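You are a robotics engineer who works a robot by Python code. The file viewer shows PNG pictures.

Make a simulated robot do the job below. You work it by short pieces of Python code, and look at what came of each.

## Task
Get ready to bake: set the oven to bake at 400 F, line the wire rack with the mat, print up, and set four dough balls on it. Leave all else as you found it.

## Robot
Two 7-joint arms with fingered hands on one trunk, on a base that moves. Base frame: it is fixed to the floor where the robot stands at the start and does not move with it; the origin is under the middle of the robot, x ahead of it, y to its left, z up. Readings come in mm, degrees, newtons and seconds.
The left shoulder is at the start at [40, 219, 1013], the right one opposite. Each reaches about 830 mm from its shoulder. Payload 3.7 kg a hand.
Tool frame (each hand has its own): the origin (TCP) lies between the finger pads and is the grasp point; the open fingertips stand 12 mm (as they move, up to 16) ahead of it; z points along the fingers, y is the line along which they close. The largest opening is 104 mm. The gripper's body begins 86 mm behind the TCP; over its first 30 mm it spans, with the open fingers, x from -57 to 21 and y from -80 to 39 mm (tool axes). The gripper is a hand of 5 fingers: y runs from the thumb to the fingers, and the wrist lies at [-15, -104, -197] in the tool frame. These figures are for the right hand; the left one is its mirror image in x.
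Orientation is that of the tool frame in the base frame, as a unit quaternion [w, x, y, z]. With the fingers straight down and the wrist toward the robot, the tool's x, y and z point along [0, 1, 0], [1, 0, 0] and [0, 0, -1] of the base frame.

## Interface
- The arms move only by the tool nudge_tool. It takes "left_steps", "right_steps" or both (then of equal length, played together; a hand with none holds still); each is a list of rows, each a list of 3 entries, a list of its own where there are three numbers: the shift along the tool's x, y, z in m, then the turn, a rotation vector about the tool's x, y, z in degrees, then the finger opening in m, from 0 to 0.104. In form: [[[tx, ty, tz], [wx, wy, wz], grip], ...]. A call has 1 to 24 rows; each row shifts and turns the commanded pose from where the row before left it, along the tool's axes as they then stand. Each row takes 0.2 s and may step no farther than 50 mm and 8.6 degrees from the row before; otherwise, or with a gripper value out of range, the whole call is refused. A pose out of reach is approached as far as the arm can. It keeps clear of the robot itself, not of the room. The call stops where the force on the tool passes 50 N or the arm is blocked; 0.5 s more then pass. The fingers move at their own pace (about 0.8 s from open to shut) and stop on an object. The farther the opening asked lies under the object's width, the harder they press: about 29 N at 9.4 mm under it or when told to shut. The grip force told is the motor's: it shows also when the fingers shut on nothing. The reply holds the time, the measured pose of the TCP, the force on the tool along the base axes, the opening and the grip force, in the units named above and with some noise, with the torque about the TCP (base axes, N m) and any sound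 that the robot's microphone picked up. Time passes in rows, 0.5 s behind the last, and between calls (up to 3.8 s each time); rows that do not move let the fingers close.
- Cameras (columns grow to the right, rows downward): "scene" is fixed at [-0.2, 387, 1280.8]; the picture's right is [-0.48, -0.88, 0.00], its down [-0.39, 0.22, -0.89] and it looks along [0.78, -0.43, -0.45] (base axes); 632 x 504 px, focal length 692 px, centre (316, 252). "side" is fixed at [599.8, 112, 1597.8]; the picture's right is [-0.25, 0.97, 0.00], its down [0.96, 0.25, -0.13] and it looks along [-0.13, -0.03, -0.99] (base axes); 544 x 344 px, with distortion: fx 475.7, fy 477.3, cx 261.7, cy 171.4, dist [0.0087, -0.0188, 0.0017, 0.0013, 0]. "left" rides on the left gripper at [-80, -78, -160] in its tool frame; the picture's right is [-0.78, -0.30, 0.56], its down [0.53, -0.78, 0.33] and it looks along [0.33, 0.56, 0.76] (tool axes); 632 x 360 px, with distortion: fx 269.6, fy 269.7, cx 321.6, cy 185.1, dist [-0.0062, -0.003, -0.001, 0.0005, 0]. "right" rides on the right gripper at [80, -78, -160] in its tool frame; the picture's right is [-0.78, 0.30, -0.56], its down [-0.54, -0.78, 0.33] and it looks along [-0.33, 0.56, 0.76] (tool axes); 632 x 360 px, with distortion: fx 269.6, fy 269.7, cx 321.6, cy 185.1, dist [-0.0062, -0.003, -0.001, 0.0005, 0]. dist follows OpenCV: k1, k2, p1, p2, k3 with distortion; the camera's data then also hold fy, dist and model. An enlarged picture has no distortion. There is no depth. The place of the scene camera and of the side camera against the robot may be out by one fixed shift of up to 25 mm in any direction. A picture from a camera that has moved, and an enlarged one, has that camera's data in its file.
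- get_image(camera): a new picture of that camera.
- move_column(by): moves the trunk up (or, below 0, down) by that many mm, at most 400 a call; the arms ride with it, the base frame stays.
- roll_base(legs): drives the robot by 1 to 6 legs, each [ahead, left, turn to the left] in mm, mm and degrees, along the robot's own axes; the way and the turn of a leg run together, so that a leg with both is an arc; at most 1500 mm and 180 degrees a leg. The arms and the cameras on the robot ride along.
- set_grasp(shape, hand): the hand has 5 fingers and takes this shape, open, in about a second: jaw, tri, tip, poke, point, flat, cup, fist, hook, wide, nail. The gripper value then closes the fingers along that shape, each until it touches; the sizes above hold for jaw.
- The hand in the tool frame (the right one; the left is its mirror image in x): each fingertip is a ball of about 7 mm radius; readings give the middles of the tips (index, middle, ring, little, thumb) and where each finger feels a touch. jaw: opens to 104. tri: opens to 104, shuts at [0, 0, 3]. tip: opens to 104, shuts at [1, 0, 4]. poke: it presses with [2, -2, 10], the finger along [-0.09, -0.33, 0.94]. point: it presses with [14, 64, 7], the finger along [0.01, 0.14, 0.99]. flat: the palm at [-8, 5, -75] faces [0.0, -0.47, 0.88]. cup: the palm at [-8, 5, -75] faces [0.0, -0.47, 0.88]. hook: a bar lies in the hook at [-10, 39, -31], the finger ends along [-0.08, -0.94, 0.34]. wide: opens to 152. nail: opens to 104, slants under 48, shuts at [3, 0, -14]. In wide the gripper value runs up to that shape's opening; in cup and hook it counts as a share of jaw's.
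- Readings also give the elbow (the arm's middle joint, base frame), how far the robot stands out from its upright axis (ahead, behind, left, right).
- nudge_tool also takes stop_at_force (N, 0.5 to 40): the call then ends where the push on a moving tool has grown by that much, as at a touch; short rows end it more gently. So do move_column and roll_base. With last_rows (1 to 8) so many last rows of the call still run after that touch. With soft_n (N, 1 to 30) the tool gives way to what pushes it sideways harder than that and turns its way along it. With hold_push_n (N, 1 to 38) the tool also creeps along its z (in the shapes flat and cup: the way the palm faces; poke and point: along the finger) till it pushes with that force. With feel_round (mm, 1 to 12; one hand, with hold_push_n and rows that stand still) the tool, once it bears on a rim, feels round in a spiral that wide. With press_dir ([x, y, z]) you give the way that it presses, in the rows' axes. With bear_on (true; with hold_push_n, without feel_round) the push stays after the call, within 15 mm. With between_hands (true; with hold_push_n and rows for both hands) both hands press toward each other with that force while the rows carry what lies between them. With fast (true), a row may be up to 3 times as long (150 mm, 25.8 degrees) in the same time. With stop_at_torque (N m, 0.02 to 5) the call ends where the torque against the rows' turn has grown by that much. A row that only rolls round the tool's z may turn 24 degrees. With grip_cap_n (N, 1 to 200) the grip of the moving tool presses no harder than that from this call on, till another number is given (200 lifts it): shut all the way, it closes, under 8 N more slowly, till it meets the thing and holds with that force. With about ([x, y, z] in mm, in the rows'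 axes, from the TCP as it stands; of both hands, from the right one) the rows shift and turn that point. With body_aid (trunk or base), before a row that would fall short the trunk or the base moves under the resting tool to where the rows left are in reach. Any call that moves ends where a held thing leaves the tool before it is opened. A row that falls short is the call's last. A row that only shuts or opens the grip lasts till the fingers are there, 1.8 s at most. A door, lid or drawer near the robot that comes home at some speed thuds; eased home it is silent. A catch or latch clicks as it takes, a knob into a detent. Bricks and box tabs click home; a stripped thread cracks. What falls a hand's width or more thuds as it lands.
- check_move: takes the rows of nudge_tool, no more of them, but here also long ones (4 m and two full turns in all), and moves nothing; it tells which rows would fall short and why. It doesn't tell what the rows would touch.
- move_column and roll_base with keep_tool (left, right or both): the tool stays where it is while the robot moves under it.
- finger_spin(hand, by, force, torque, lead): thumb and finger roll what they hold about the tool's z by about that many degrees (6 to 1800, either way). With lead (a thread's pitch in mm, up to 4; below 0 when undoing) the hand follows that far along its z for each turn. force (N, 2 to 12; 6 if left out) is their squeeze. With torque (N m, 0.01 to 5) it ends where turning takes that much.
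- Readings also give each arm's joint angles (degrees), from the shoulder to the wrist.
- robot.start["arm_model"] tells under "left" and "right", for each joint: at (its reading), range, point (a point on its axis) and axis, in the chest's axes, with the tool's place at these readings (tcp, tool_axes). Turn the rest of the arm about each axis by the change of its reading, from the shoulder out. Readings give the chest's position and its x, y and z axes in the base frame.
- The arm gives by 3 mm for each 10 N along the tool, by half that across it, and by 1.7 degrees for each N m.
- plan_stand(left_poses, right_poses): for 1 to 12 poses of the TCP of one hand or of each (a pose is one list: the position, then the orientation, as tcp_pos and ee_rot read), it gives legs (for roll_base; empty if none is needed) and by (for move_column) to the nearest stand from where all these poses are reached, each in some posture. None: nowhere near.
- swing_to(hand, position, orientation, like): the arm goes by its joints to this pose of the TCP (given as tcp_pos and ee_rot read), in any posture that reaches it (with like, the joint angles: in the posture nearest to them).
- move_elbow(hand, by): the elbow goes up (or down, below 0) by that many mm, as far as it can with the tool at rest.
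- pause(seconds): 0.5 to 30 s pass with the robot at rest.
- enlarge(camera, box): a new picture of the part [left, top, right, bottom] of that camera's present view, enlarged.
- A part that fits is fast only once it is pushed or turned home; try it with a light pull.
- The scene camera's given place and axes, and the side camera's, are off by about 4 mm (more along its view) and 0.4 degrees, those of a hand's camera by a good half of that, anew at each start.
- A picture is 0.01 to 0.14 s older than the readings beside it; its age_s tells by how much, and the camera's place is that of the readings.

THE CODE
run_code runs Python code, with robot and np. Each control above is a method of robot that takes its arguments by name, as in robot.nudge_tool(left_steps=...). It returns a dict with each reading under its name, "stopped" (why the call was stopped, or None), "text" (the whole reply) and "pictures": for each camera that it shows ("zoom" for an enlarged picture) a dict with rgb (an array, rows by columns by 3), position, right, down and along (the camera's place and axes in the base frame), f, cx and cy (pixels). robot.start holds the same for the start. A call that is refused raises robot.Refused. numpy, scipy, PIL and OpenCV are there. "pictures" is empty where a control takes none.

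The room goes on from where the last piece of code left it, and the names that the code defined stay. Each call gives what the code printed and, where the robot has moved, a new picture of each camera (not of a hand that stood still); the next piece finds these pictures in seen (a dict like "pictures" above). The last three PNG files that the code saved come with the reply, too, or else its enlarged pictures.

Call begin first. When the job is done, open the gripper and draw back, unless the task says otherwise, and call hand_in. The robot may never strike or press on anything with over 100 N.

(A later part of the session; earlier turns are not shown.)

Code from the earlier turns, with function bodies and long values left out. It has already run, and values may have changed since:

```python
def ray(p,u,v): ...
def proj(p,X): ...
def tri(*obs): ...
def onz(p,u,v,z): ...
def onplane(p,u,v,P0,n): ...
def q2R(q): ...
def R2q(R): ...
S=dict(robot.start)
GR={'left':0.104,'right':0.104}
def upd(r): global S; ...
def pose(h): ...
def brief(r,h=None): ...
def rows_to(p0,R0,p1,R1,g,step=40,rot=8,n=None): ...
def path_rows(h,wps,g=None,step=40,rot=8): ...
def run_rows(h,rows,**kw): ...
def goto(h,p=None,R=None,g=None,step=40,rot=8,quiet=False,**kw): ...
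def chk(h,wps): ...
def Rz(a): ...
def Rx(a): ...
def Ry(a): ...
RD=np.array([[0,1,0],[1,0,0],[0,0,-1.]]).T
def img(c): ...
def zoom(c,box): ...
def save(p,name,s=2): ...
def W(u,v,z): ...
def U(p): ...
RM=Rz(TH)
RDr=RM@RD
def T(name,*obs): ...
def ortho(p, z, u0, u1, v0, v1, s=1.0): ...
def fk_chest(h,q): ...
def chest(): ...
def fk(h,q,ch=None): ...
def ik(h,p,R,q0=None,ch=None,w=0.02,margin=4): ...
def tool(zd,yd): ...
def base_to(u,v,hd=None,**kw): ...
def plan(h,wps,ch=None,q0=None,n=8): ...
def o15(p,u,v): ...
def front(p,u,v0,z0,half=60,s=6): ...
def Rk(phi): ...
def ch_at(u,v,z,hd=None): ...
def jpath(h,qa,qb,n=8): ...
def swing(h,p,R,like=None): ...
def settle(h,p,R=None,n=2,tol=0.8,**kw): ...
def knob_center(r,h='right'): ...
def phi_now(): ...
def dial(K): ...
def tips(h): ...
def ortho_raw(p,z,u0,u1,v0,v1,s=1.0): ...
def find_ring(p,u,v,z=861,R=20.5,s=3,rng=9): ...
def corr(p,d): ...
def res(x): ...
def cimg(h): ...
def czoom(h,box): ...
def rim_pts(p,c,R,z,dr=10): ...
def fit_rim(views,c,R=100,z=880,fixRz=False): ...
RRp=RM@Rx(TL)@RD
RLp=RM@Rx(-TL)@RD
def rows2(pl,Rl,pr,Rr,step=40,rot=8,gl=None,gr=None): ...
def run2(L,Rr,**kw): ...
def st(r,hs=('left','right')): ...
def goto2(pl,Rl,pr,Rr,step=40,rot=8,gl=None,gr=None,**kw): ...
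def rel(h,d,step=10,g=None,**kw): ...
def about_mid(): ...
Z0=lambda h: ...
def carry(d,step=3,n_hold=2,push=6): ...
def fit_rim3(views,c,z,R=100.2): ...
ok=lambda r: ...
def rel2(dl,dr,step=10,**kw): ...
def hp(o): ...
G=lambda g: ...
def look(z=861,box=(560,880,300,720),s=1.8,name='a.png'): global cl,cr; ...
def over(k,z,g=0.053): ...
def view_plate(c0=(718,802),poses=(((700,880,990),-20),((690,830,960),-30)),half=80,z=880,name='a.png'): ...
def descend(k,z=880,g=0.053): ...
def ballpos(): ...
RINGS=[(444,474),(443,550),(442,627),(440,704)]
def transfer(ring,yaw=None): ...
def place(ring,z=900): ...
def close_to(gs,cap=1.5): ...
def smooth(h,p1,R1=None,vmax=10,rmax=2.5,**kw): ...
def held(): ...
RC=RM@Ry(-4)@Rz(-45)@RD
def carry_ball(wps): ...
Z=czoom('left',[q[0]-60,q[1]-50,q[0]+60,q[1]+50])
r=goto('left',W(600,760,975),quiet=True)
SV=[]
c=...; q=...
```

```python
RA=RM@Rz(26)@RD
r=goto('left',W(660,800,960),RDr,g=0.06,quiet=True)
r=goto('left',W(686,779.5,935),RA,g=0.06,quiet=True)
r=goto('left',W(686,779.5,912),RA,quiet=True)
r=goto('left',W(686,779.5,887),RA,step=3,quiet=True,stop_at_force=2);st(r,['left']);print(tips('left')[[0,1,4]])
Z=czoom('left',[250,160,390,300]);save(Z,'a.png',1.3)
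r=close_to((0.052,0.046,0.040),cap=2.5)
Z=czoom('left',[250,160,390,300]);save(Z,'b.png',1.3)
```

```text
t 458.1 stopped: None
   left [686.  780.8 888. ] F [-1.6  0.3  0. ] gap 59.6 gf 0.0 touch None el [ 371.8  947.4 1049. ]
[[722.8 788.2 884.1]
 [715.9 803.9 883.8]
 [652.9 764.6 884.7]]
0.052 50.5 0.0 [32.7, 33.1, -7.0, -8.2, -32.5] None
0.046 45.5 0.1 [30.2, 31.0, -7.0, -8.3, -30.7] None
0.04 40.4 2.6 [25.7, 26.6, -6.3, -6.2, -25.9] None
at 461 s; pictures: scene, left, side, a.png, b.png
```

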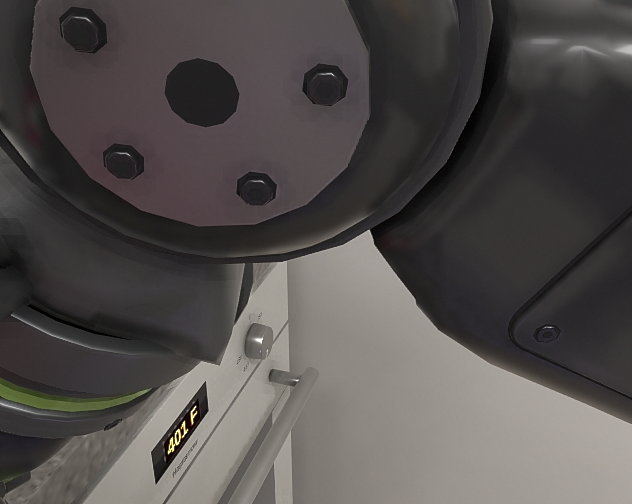

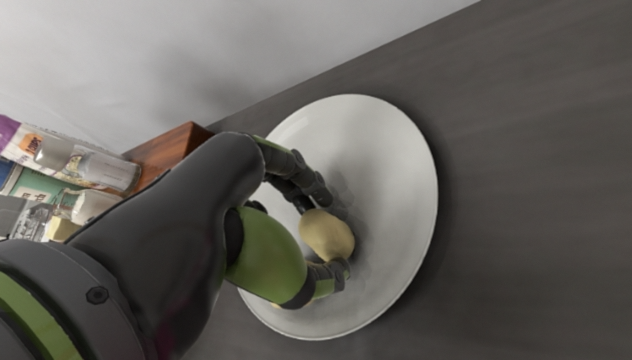

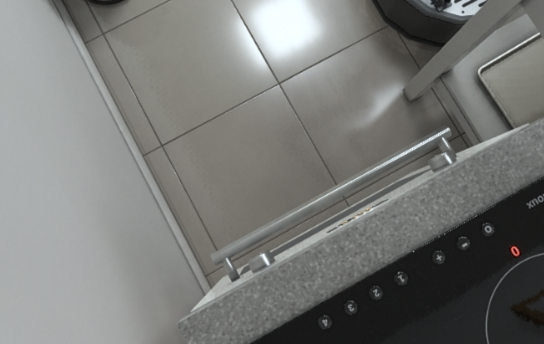

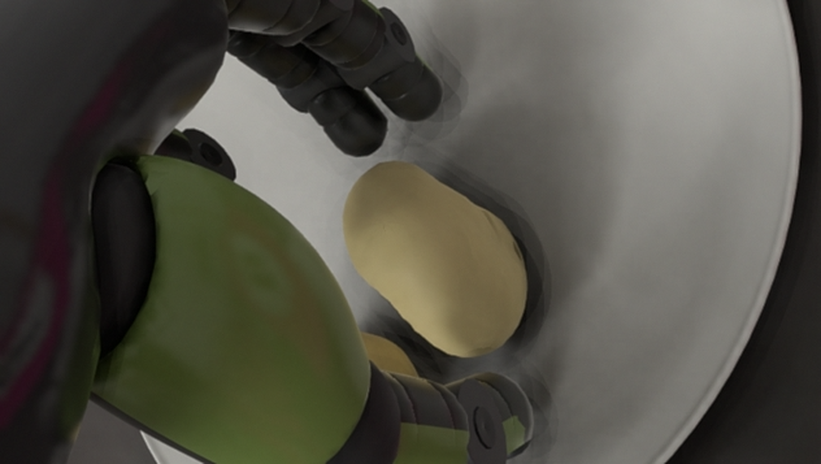

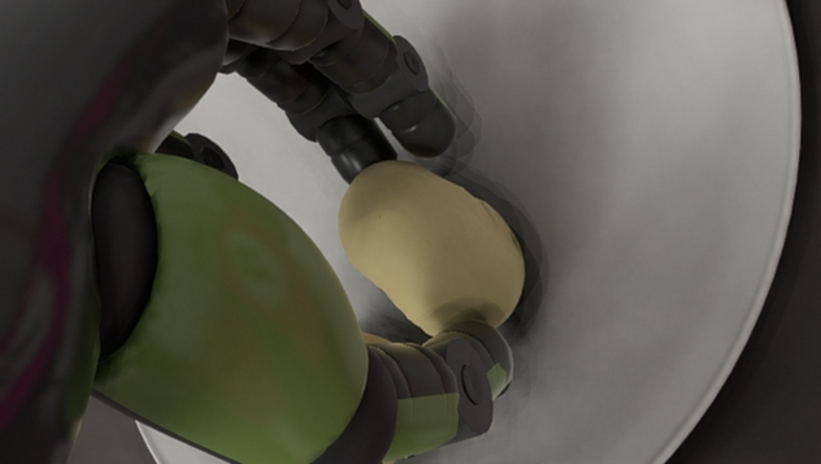

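```python
r=close_to((0.034,),cap=3)
Z=czoom('left',[250,160,390,300]);save(Z,'a.png',1.3)
r=close_to((0.028,),cap=3)
Z=czoom('left',[250,160,390,300]);save(Z,'b.png',1.3)
```

```text
0.034 35.0 3.1 [23.7, 25.4, -6.4, -7.9, -23.7] None
0.028 31.4 2.5 [21.0, 23.2, -7.4, -7.9, -21.6] None
at 462 s; pictures: scene, left, side, a.png, b.png
```

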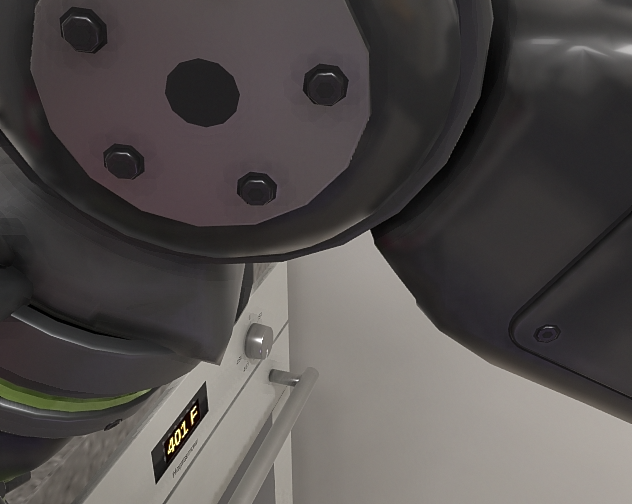

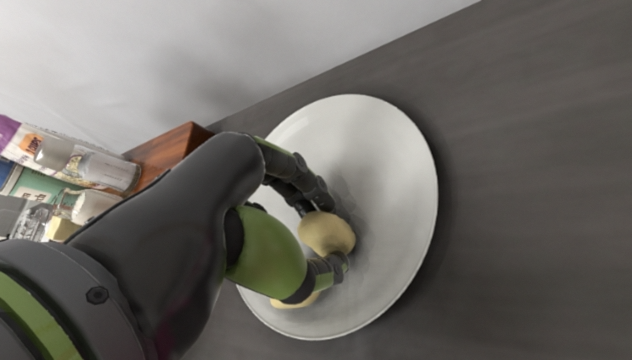

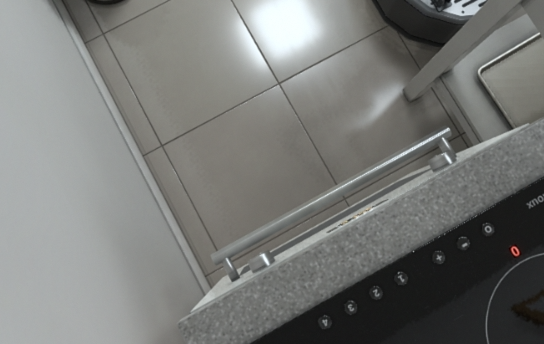

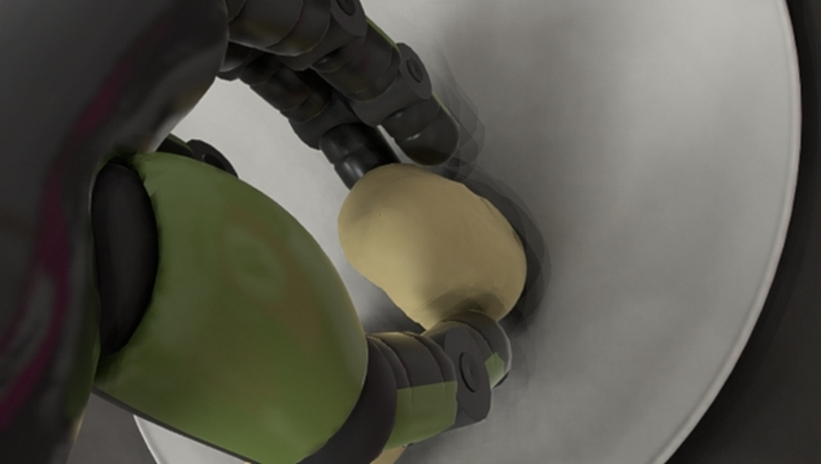

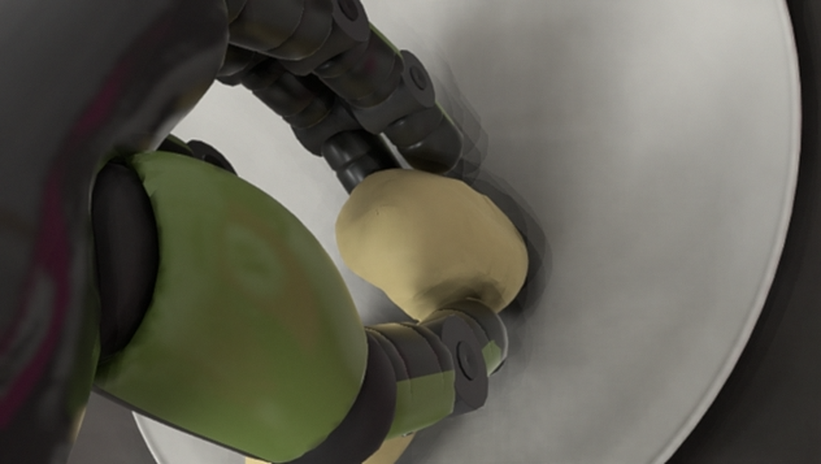

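```python
r=run_rows('left',[G(0.028)]*4);print(r['left_finger_gap'],[t[1] for t in r['left_fingertips']])
r=smooth('left',pose('left')[0]+[0,0,5],vmax=2);print(r['stopped'],held())
r=smooth('left',W(726,800,891),vmax=6);print(r['stopped'],held())
r=smooth('left',W(726,800,886),vmax=2);st(r,['left'])
Z=czoom('left',[250,160,390,300]);save(Z,'b.png',1.3)
r=run_rows('left',[G(0.036),G(0.044),G(0.052),G(0.06),G(0.06)]);r=rel('left',(0,0,50),step=8)
BV6=view_plate(c0=(700,800),poses=(((700,880,990),-20),((720,860,975),-40),((630,900,950),-30)),half=70,z=882)
```

```text
28.8 [20.6, 21.6, -7.4, -7.9, -21.1]
None (np.True_, (array([325.6, 210.1]), 543))
None (np.True_, (array([326. , 210.3]), 506))
t 468.3 stopped: None
   left [726.  799.8 886.6] F [0.  0.  1.2] gap 23.6 gf 0.9 touch None el [ 376.4  926.1 1055.9]
at 476 s; pictures: scene, left, side, b.png, a.png
```

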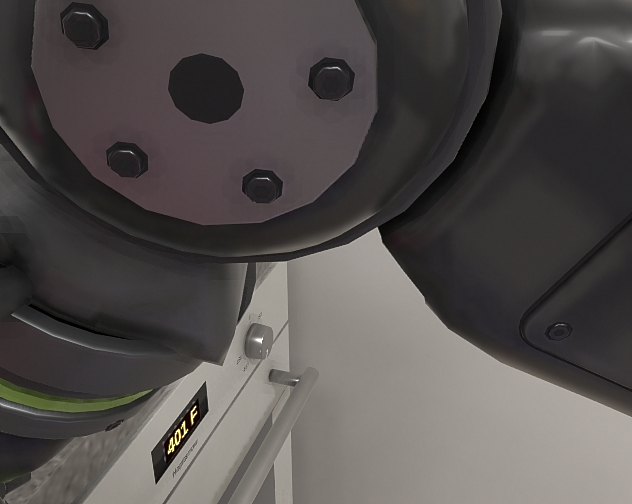

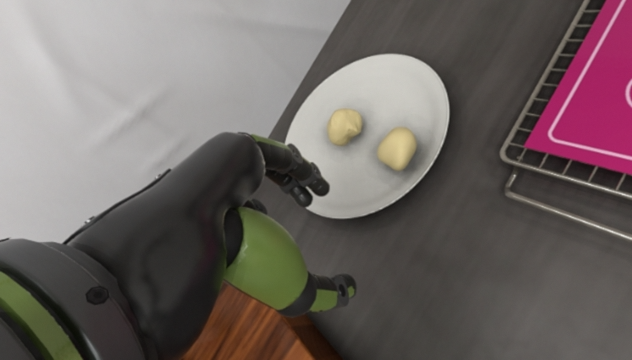

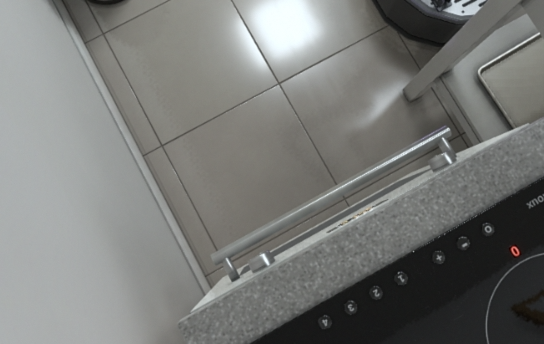

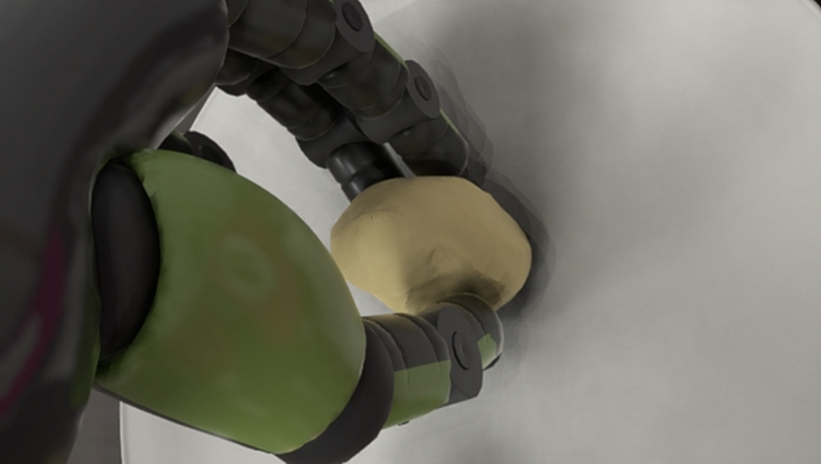

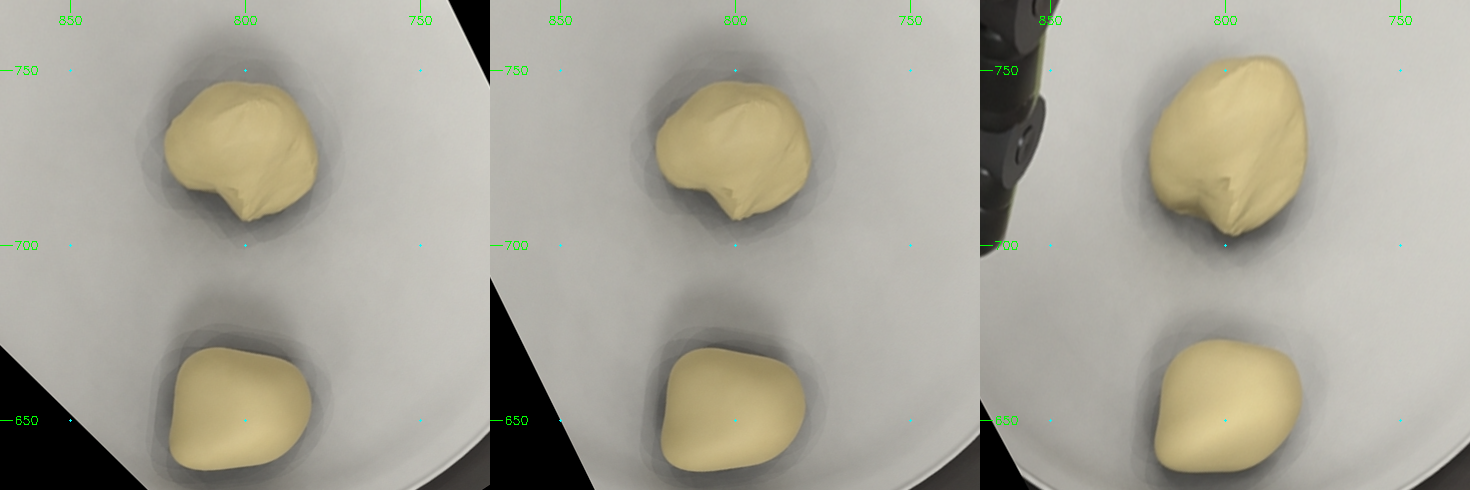

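```python
RA=RM@Ry(-4)@Rz(-68)@RD
print(chk('left',[(W(728.5,801,935),RA),(W(728.5,801,878),None)]).split('\n')[0])
r=goto('left',W(728.5,801,935),RA,g=0.054,quiet=True)
r=goto('left',W(728.5,801,910),RA,quiet=True)
r=goto('left',W(728.5,801,879),RA,step=3,quiet=True,stop_at_force=2);st(r,['left']);print(tips('left')[[0,1,4]])
Z=czoom('left',[250,160,390,300]);save(Z,'c.png',1.3)
r=close_to((0.046,0.040,0.035,0.030),cap=2)
Z=czoom('left',[250,160,390,300]);save(Z,'a.png',1.3);print(held())
r=smooth('left',pose('left')[0]+[0,0,14],vmax=3);st(r,['left']);print(held())
Z=czoom('left',[250,160,390,300]);save(Z,'b.png',1.3)
```

```text
left hand would fall short: row 1, 2 (row 1: the arm is stretched; short by 12.0 mm and 3.0 degrees; no clear posture reaches the last pose from here; it does with the base 100.0 mm ahead and 0.0 to the left; it does with the tool turned by [27.0, -13.0, 1.0] degrees about the base axes; with body_aid the robot looks for a place from which the rows are in reach)
t 482.2 stopped: None
   left [721.5 805.3 907.3] F [ 1.  -1.1  0.4] gap 54.5 gf 0.1 touch None el [ 386.7  889.8 1098.2]
   ! left hand out of reach, approached as far as the arm can: row 10 (row 10: the arm is stretched; short by 4.0 mm and 0.0 degrees)
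[[728.1 769.5 903.6]
 [743.3 777.6 903.9]
 [708.2 836.7 904.4]]
0.046 44.9 0.1 [29.7, 29.9, -7.5, -7.6, -31.2] None
0.04 39.3 0.0 [27.2, 26.9, -7.4, -8.2, -28.3] None
0.035 34.1 0.2 [24.4, 25.0, -8.0, -8.2, -25.5] None
0.03 29.2 0.1 [20.4, 22.4, -6.4, -7.4, -22.7] None
(np.True_, (array([332.3, 210.6]), 533))
t 488.3 stopped: None
   left [721.8 803.2 921.8] F [-1.5 -0.3  0.2] gap 29.2 gf 0.1 touch None el [ 385.4  892.9 1102.4]
(np.False_, (array([338.4, 212.9]), 496))
at 488 s; pictures: scene, left, side, c.png, a.png, b.png
```

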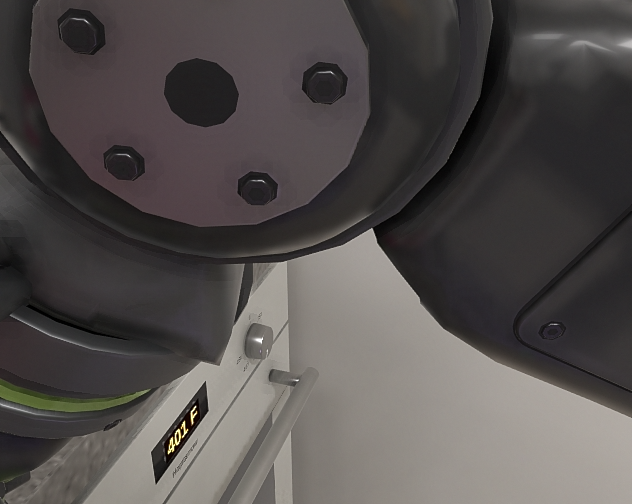

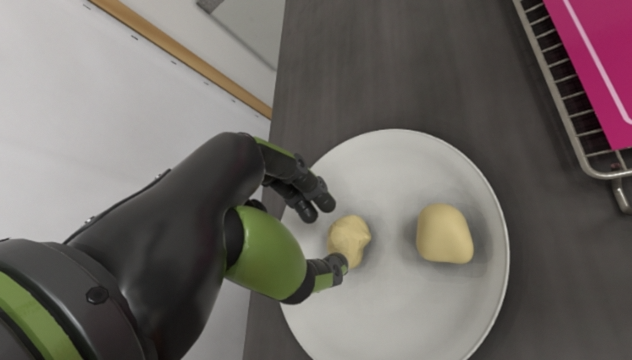

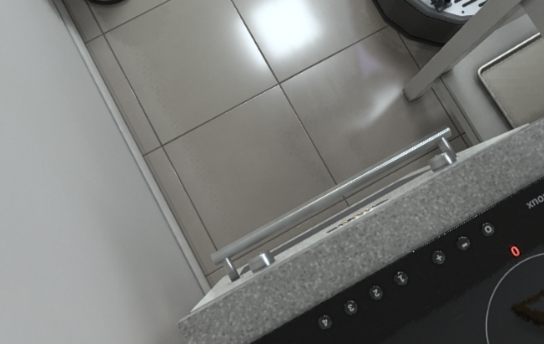

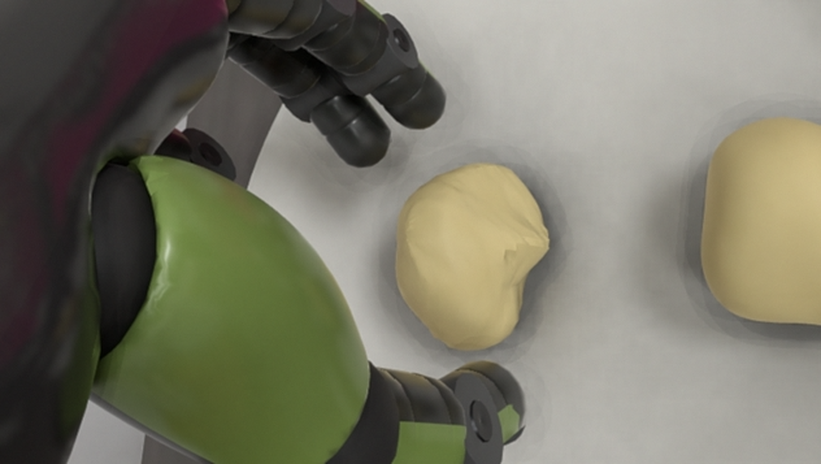

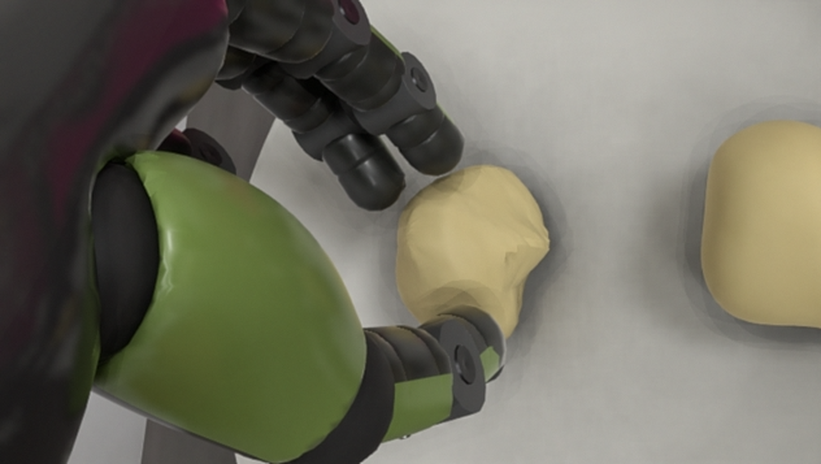

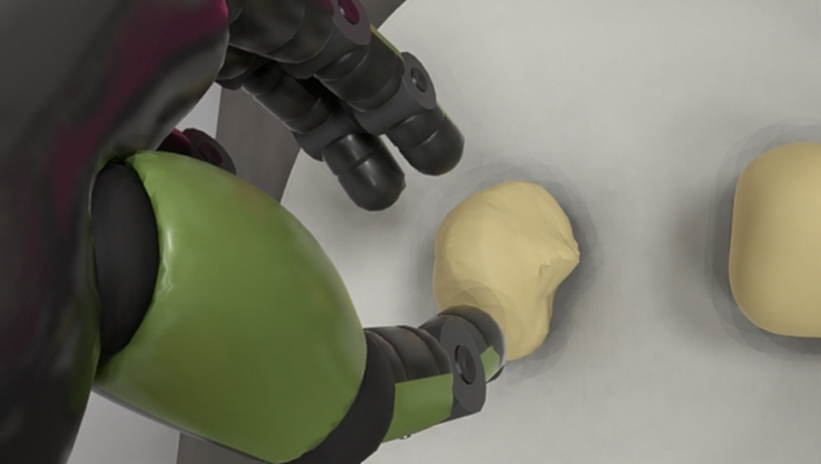

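```python
r=goto('left',W(700,801,935),RM@Ry(-9)@Rz(-60)@RD,g=0.054,quiet=True)
RA=RM@Ry(-9)@Rz(-60)@RD
t=chk('left',[(W(727.5,801,925),RA),(W(727.5,801,878),None)]).split('\n')[0];print(t)
assert 'every row' in t
r=goto('left',W(727.5,801,912),RA,step=15,quiet=True)
r=goto('left',W(727.5,801,879.5),RA,step=3,quiet=True,stop_at_force=2);st(r,['left']);print(tips('left')[[0,1,4]])
Z=czoom('left',[250,160,390,300]);save(Z,'c.png',1.3)
assert pose('left')[0][2]<884
r=close_to((0.046,0.040,0.035,0.030),cap=2)
Z=czoom('left',[250,160,390,300]);save(Z,'a.png',1.3);print(held())
r=smooth('left',pose('left')[0]+[0,0,14],vmax=3);st(r,['left']);print(held())
Z=czoom('left',[250,160,390,300]);save(Z,'b.png',1.3)
```

```text
every row is in reach
t 493.5 stopped: stopped in row 11 (left hand): the force on the tool changed by as much as was asked; the commanded pose now lies on the row's line, as far along as the tool got
   left [726.4 803.2 881.3] F [-0.5 -0.1  1.3] gap 54.0 gf 0.1 touch [None, None, None, None, [-3.7, -39.6, 11.1]] el [ 366.9  950.9 1039.9]
[[736.3 769.2 878.2]
 [752.4 778.3 881.4]
 [709.1 833.7 875.2]]
0.046 46.1 0.2 [29.0, 29.9, -6.4, -8.1, -31.1] None
0.04 38.8 0.0 [27.4, 26.9, -7.6, -8.0, -26.8] None
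0.035 35.2 0.1 [24.8, 24.7, -6.9, -8.1, -26.6] None
0.03 28.6 0.9 [21.6, 22.2, -6.3, -7.9, -21.8] None
(np.True_, (array([323.3, 207.3]), 747))
t 499.5 stopped: None
   left [727.8 803.2 895.1] F [ 0.4 -0.2 -0.7] gap 28.6 gf 0.9 touch None el [ 366.6  948.9 1046.2]
(np.True_, (array([322.4, 208. ]), 755))
at 500 s; pictures: scene, left, side, c.png, a.png, b.png
```

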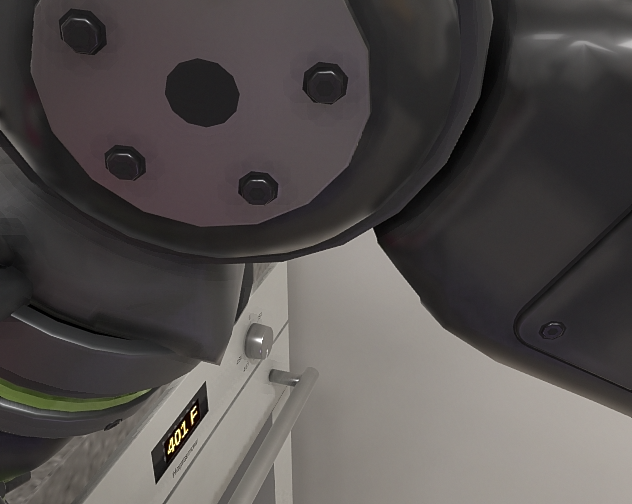

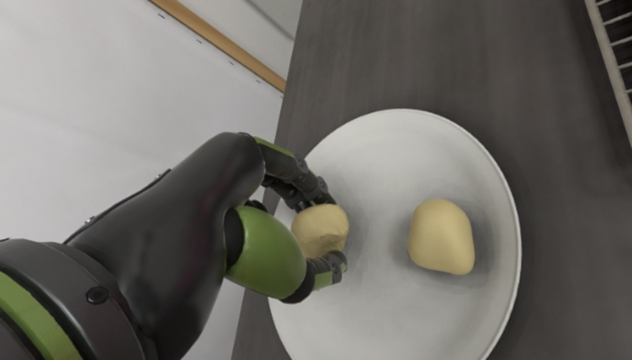

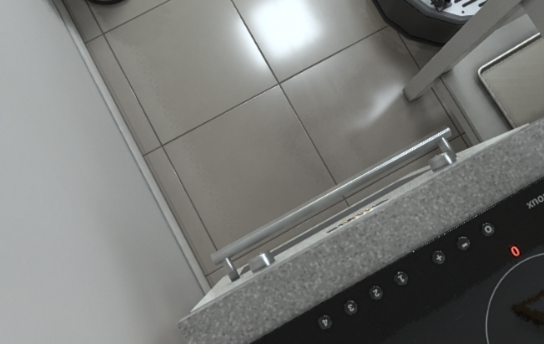

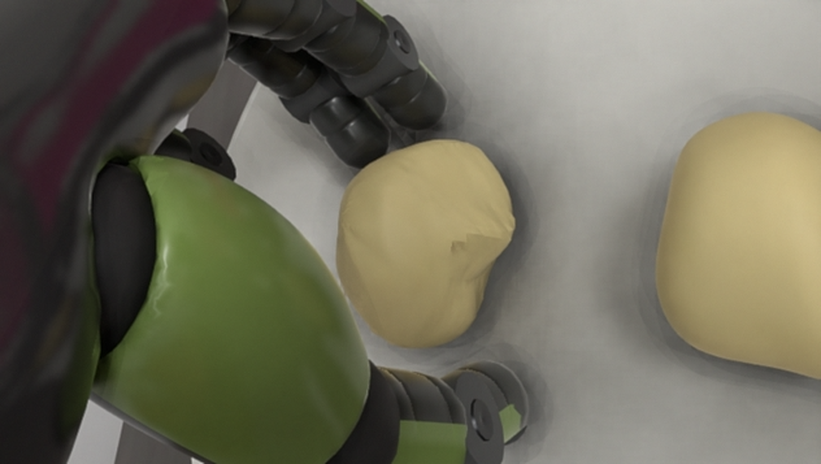

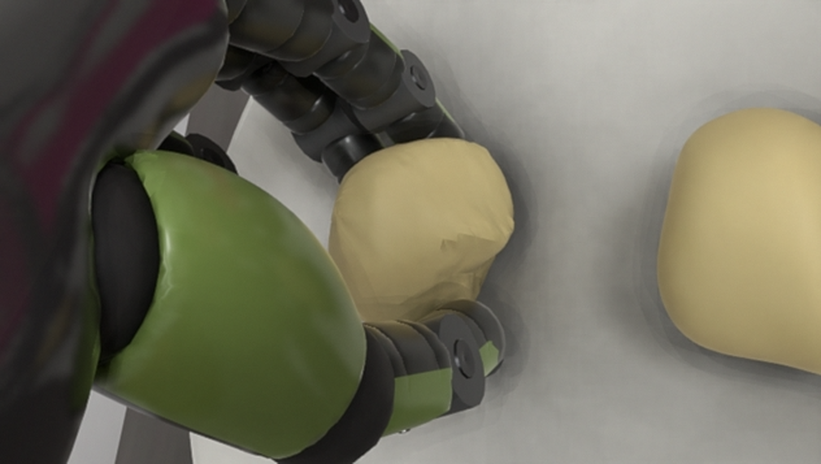

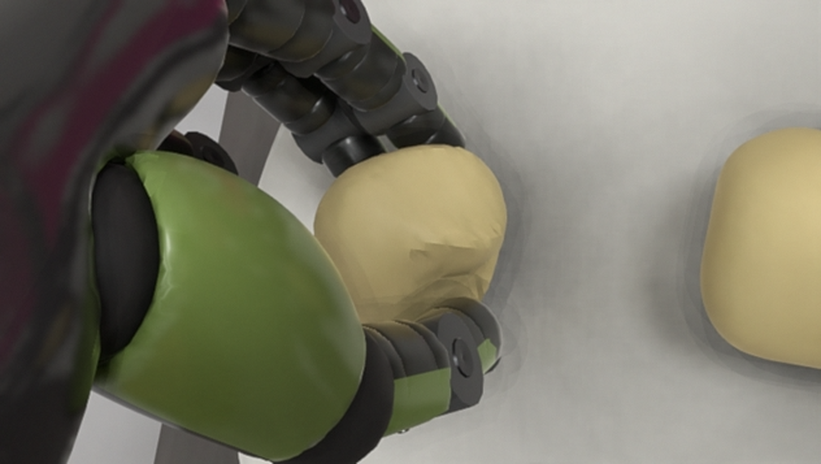

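```python
b0=ballpos();r=upd(robot.pause(seconds=2));b1=ballpos();print(b0,b1)
assert np.linalg.norm(b0[0]-b1[0])<1.5
if carry_ball([(724,785,911),(690,715,912),(545,650,913),(442,627,913)]):
    Z=czoom('left',[250,160,390,300]);save(Z,'b.png',1.3)
    r=place(RINGS[2],z=900)
c=cimg('left');q=proj(c,W(442,627,900))[0]
Z=czoom('left',[q[0]-60,q[1]-50,q[0]+60,q[1]+50]);save(Z,'a.png',1.3)
```

```text
(array([322.4, 208. ]), 757) (array([322.6, 207.9]), 756)
[724.2 786.7 912.3] None 28.6 True (array([322.5, 207.6]), 719)
[689.1 714.2 911.3] None 28.6 True (array([322.4, 207.7]), 736)
[545.3 648.8 913.6] None 28.5 True (array([319.9, 209. ]), 808)
[441.6 626.7 911.3] None 28.5 True (array([320.5, 208.8]), 773)
t 513.7 stopped: None
   left [441.4 626.9 900.9] F [ 0.4 -0.3 -0.5] gap 28.5 gf 0.5 touch None el [329.5 997.  987.1]
t 516.2 stopped: None
   left [441.3 626.9 901. ] F [-0.  -0.  -0.2] gap 55.3 gf 0.1 touch None el [329.5 997.  987.1]
at 518 s; pictures: scene, left, side, b.png, a.png
```

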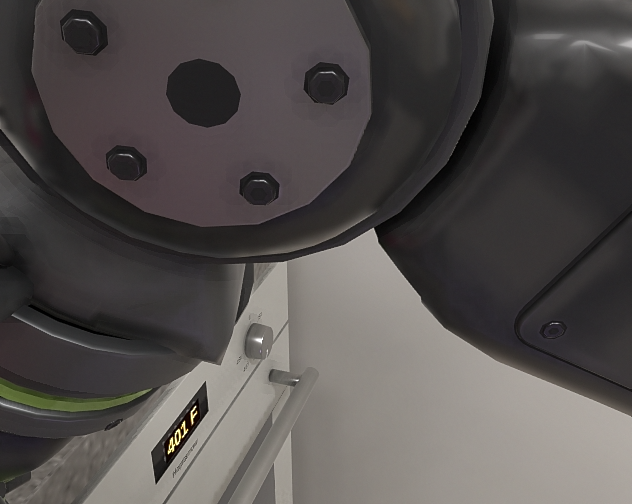

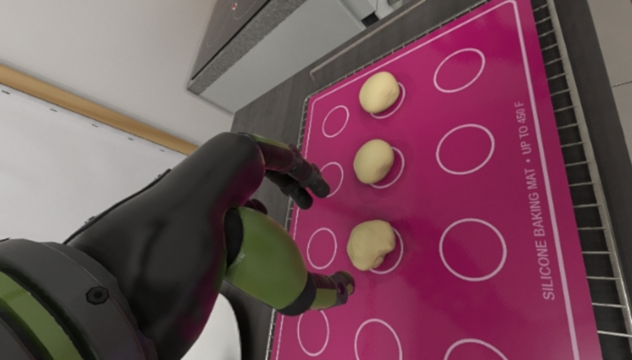

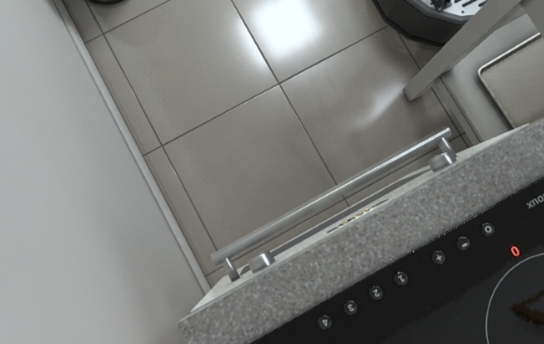

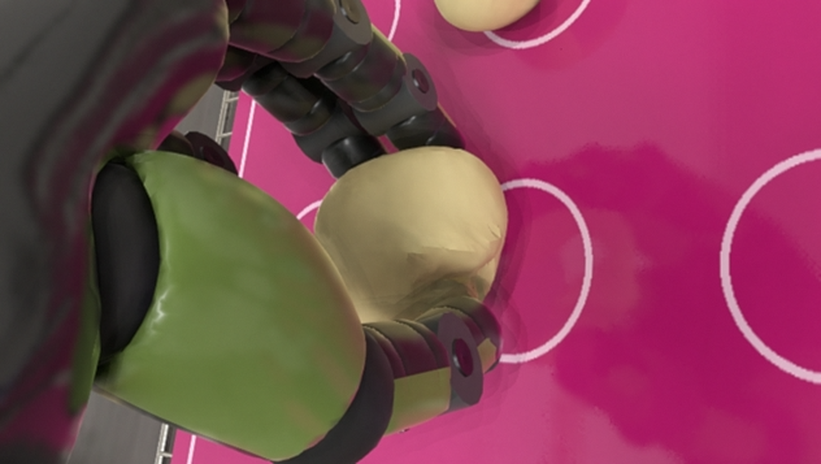

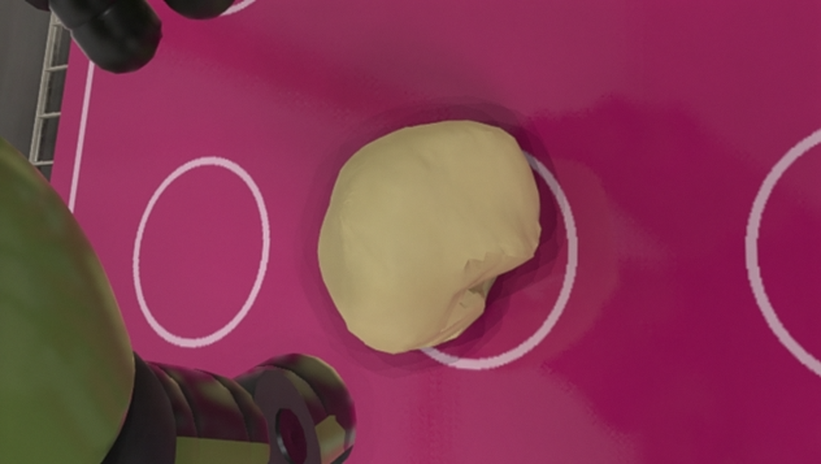

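```python
r=goto('left',W(560,760,985),RM@Rz(-30)@RD,quiet=True);st(r,['left'])
BV7=view_plate(c0=(660,800),poses=(((650,870,975),-20),((680,840,965),-60),((600,860,950),-70)),half=50,z=886)
def cen(p,c0,z):
    o,us,vs=ortho_raw(p,z,c0[0]-35,c0[0]+35,c0[1]-35,c0[1]+35,3);a=o.astype(int)
    m=(a[...,0]-a[...,2]>28)&(a[...,1]-a[...,2]>22);ii,jj=np.nonzero(m);return us[ii].mean(),vs[jj].mean()
ob=[(p,*proj(p,W(*cen(p,(654,800),886),886))[0]) for p in BV7]
T('D',*ob);print(U(S['left_elbow']))
```

```text
t 519.6 stopped: None
   left [558.6 761.5 986.4] F [ 0.7  0.  -0.6] gap 55.5 gf 0.1 touch None el [ 325.3 1034.6 1044.2]
D [657.6 801.5 872.6] [0.4, 3.2, 2.9]
[ 316.9 1045.7 1037.8]
at 523 s; pictures: scene, left, side, a.png
```

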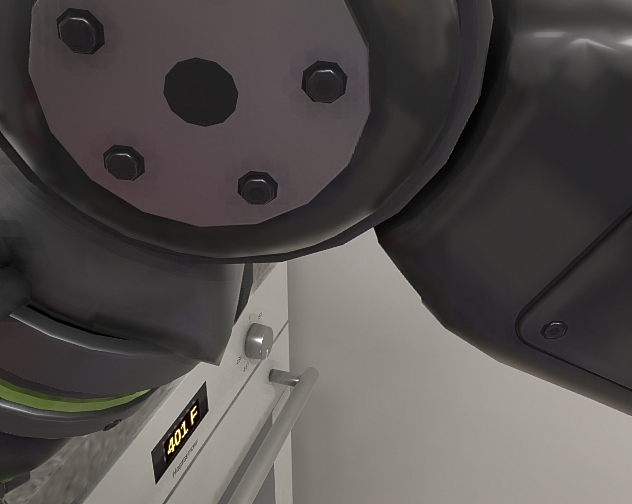

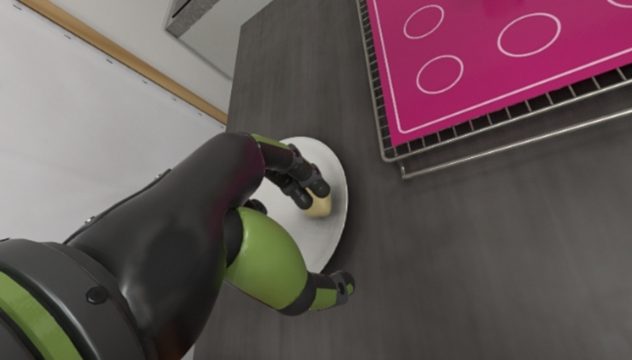

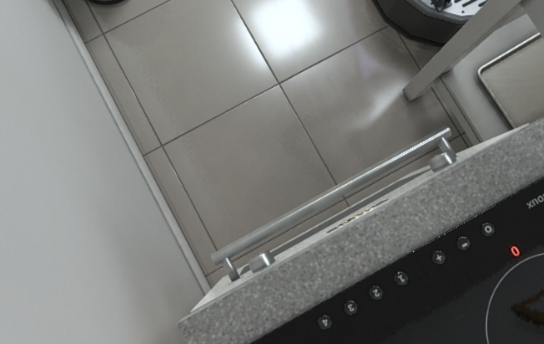

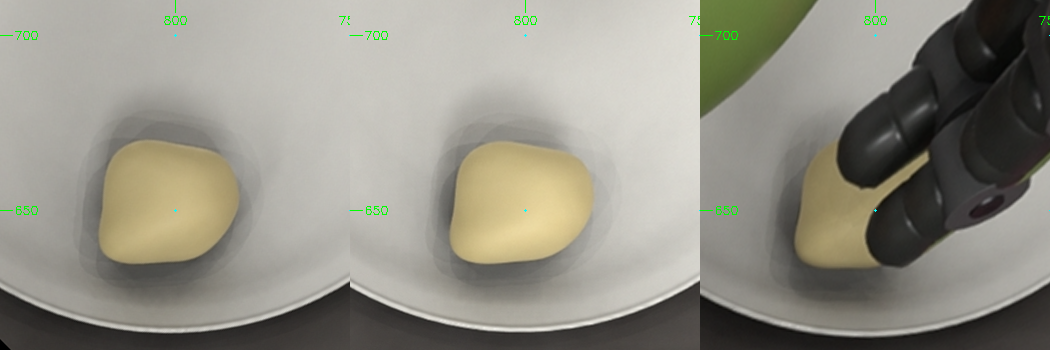

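```python
RD4=RM@Rz(-85)@RD
t=chk('left',[(W(653.5,801.5,940),RD4),(W(653.5,801.5,884),None),(W(653.5,801.5,918),None),(W(440,704,918),RM@Rz(-50)@RD),(W(440,704,900),None)]).split('\n')[0];print(t)
assert 'every row' in t
r=goto('left',W(653.5,801.5,945),RD4,g=0.051,quiet=True)
r=goto('left',W(653.5,801.5,920),RD4,step=15,quiet=True)
r=goto('left',W(653.5,801.5,886),RD4,step=3,quiet=True,stop_at_force=2);st(r,['left']);print(tips('left')[[0,1,4]])
Z=czoom('left',[250,160,390,300]);save(Z,'c.png',1.3)
assert pose('left')[0][2]<892
r=close_to((0.044,0.038,0.033,0.028),cap=2)
Z=czoom('left',[250,160,390,300]);save(Z,'a.png',1.3);print(held())
r=smooth('left',pose('left')[0]+[0,0,14],vmax=3);st(r,['left']);print(held())
Z=czoom('left',[250,160,390,300]);save(Z,'b.png',1.3)
```

```text
every row is in reach
t 527.9 stopped: None
   left [653.8 799.8 886.9] F [1.  0.3 0.1] gap 51.3 gf 0.2 touch None el [ 368.4  950.4 1045.6]
[[648.4 766.1 882.4]
 [664.6 768.9 883.4]
 [650.3 833.3 883.7]]
0.044 43.8 0.0 [28.8, 29.1, -6.8, -7.8, -28.8] None
0.038 37.9 0.1 [27.1, 26.7, -6.8, -7.8, -26.6] None
0.033 35.4 1.8 [24.1, 24.5, -6.2, -8.0, -22.8] None
0.028 35.5 2.0 [24.1, 24.5, -5.4, -8.5, -22.8] None
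(np.True_, (array([326.2, 208.5]), 601))
t 533.0 stopped: None
   left [653.7 799.8 901.6] F [-0.4  0.2 -0.6] gap 33.7 gf 2.3 touch None el [ 371.8  946.9 1050.8]
(np.True_, (array([326.5, 208.5]), 588))
at 533 s; pictures: scene, left, side, c.png, a.png, b.png
```

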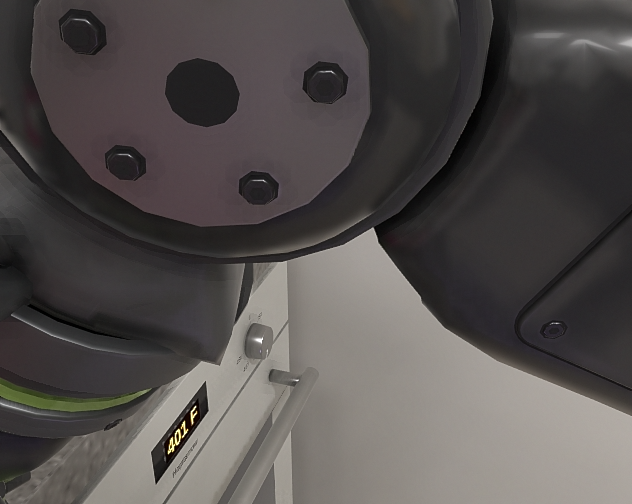

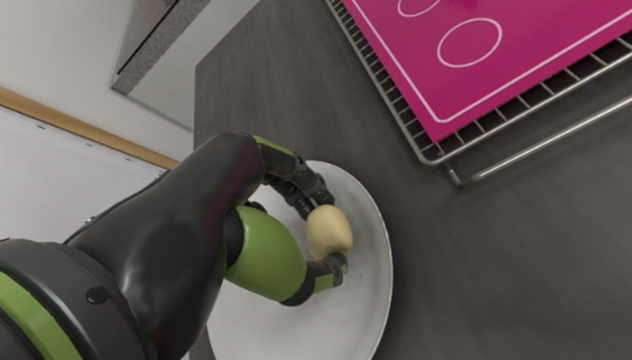

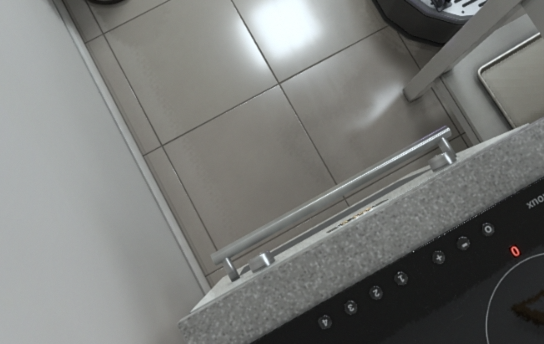

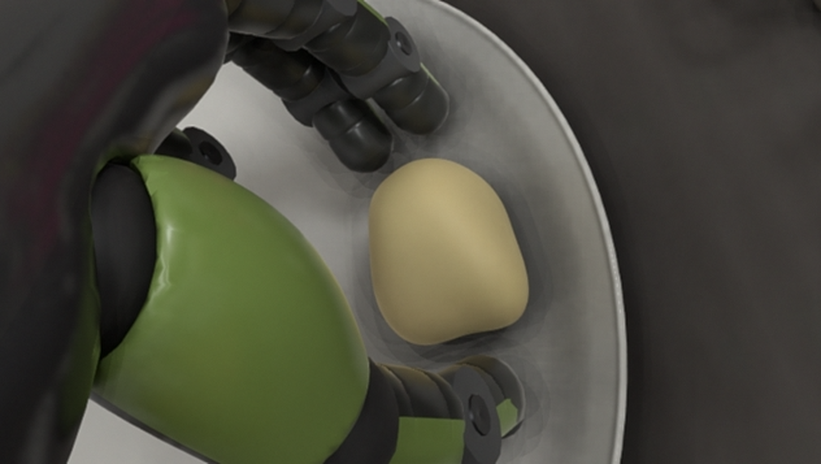

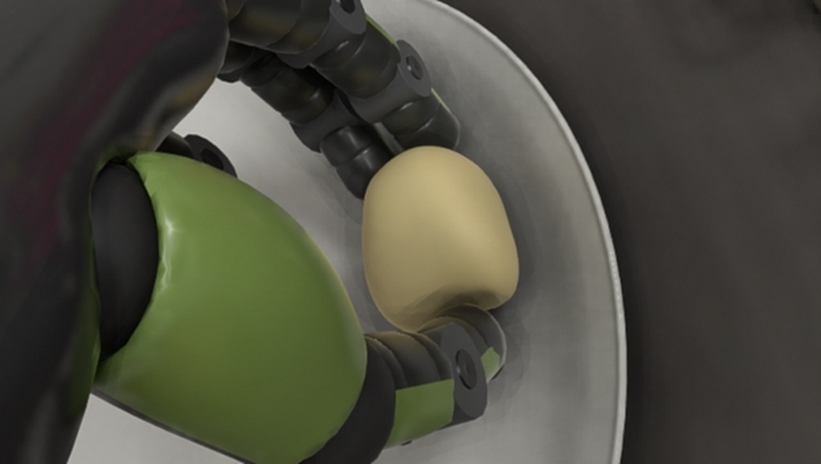

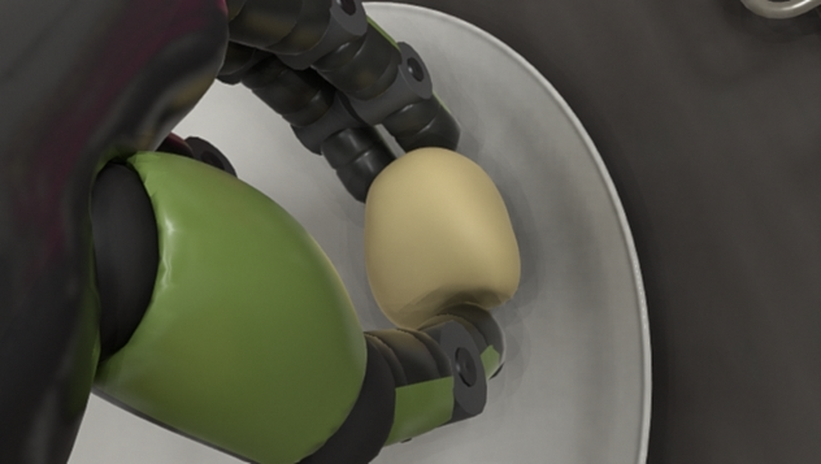

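```python
okk=carry_ball([(653,795,916)])
if okk:
    r=smooth('left',W(545,715,916),RM@Rz(-55)@RD,vmax=10,rmax=2);okk,b=held();print(okk,b,r['left_finger_gap'],U(S['left_elbow']))
if okk and carry_ball([(440,704,914)]):
    print(U(S['left_elbow']))
    r=place(RINGS[3],z=900.5)
c=cimg('left');q=proj(c,W(440,704,900))[0]
Z=czoom('left',[q[0]-60,q[1]-50,q[0]+60,q[1]+50]);save(Z,'a.png',1.3)
```

```text
[652.  795.  915.7] None 27.8 True (array([326.9, 208.3]), 564)
True (array([327.3, 208.7]), 575) 26.1 [ 324.  1017.6 1000.6]
[441.3 702.7 913.9] None 25.2 True (array([327.6, 208.6]), 561)
[ 297.3 1046.7  987.5]
t 544.0 stopped: None
   left [439.9 703.9 901.7] F [0.2 1.4 1.4] gap 25.2 gf 1.1 touch None el [ 293.4 1046.9  981.8]
t 546.7 stopped: None
   left [439.4 703.8 901.2] F [-0.1  0.   0.4] gap 54.8 gf 0.1 touch None el [ 293.4 1046.9  981.8]
at 549 s; pictures: scene, left, side, a.png
```

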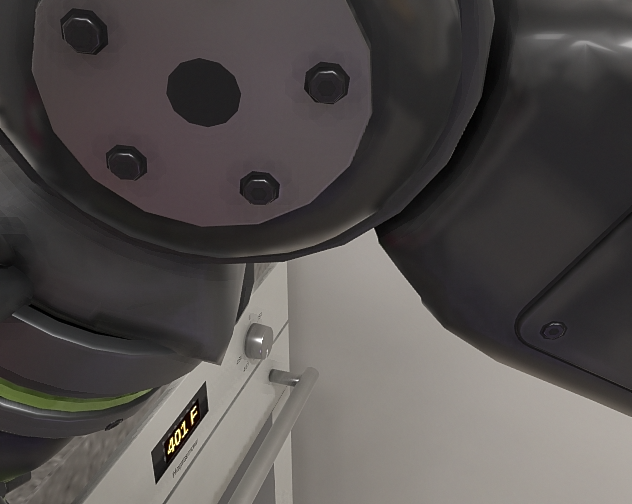

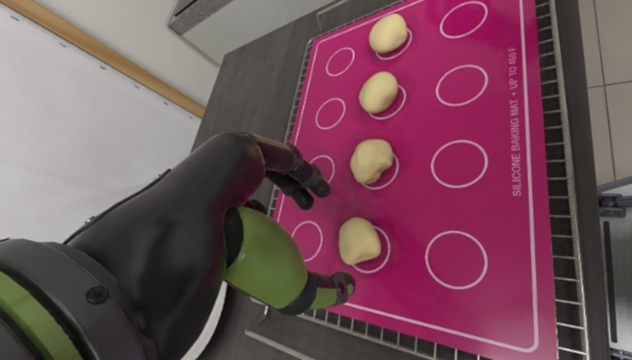

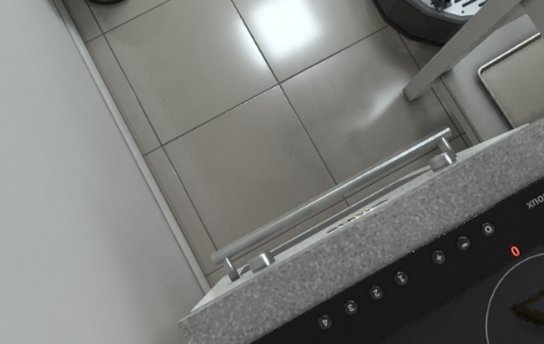

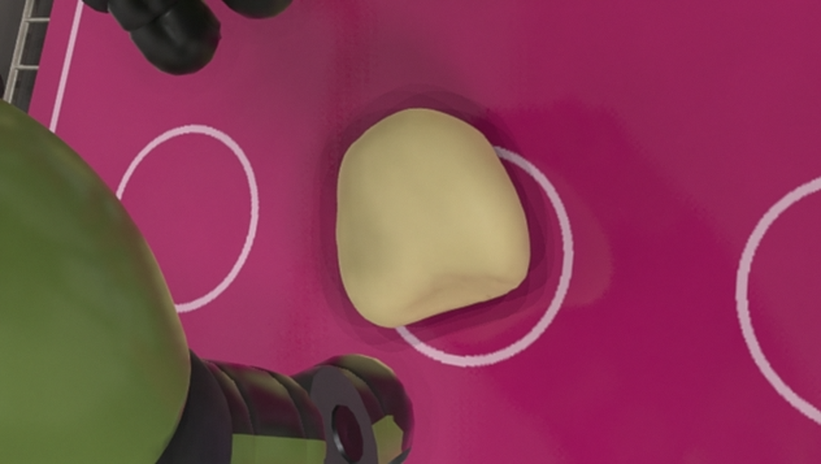

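```python
r=goto('left',W(560,800,1020),RDr,quiet=True)
r=upd(robot.move_elbow(hand='left',by=60));print(U(S['left_elbow']))
r=goto('right',W(600,450,1060),RDr,quiet=True)
for h in('left','right'):
    r=upd(robot.set_grasp(shape='tip',hand=h));GR[h]=0.104
r=goto2(W(716,910,965),RLp,W(716,690,965),RRp,gl=0.096,gr=0.096,grip_cap_n=200)
cl,cr=cimg('left'),cimg('right')
f=fit_rim([cl,cr],(716,802),100.2,880.3,True);print(f);PC1=f[0]
save(np.hstack([ortho(p,880.3,590,850,670,930,2.4) for p in(cl,cr)]),'a.png',1)
```

```text
[ 315.3 1061.3 1123.1]
t 558.9 stopped: None
   left [717.2 907.8 962.5] F [-0.1 -0.   0.1] gap 89.7 gf 0.0 touch None el [ 323.  1043.6 1074. ]
   right [714.3 691.  964.1] F [ 0.3  1.1 -0.3] gap 90.9 gf 0.1 touch None el [ 385.6  409.  1084.8]
(array([715.7, 801.3]), 100.2, 880.3, 144, 0.72)
at 559 s; pictures: scene, right, left, side, a.png
```

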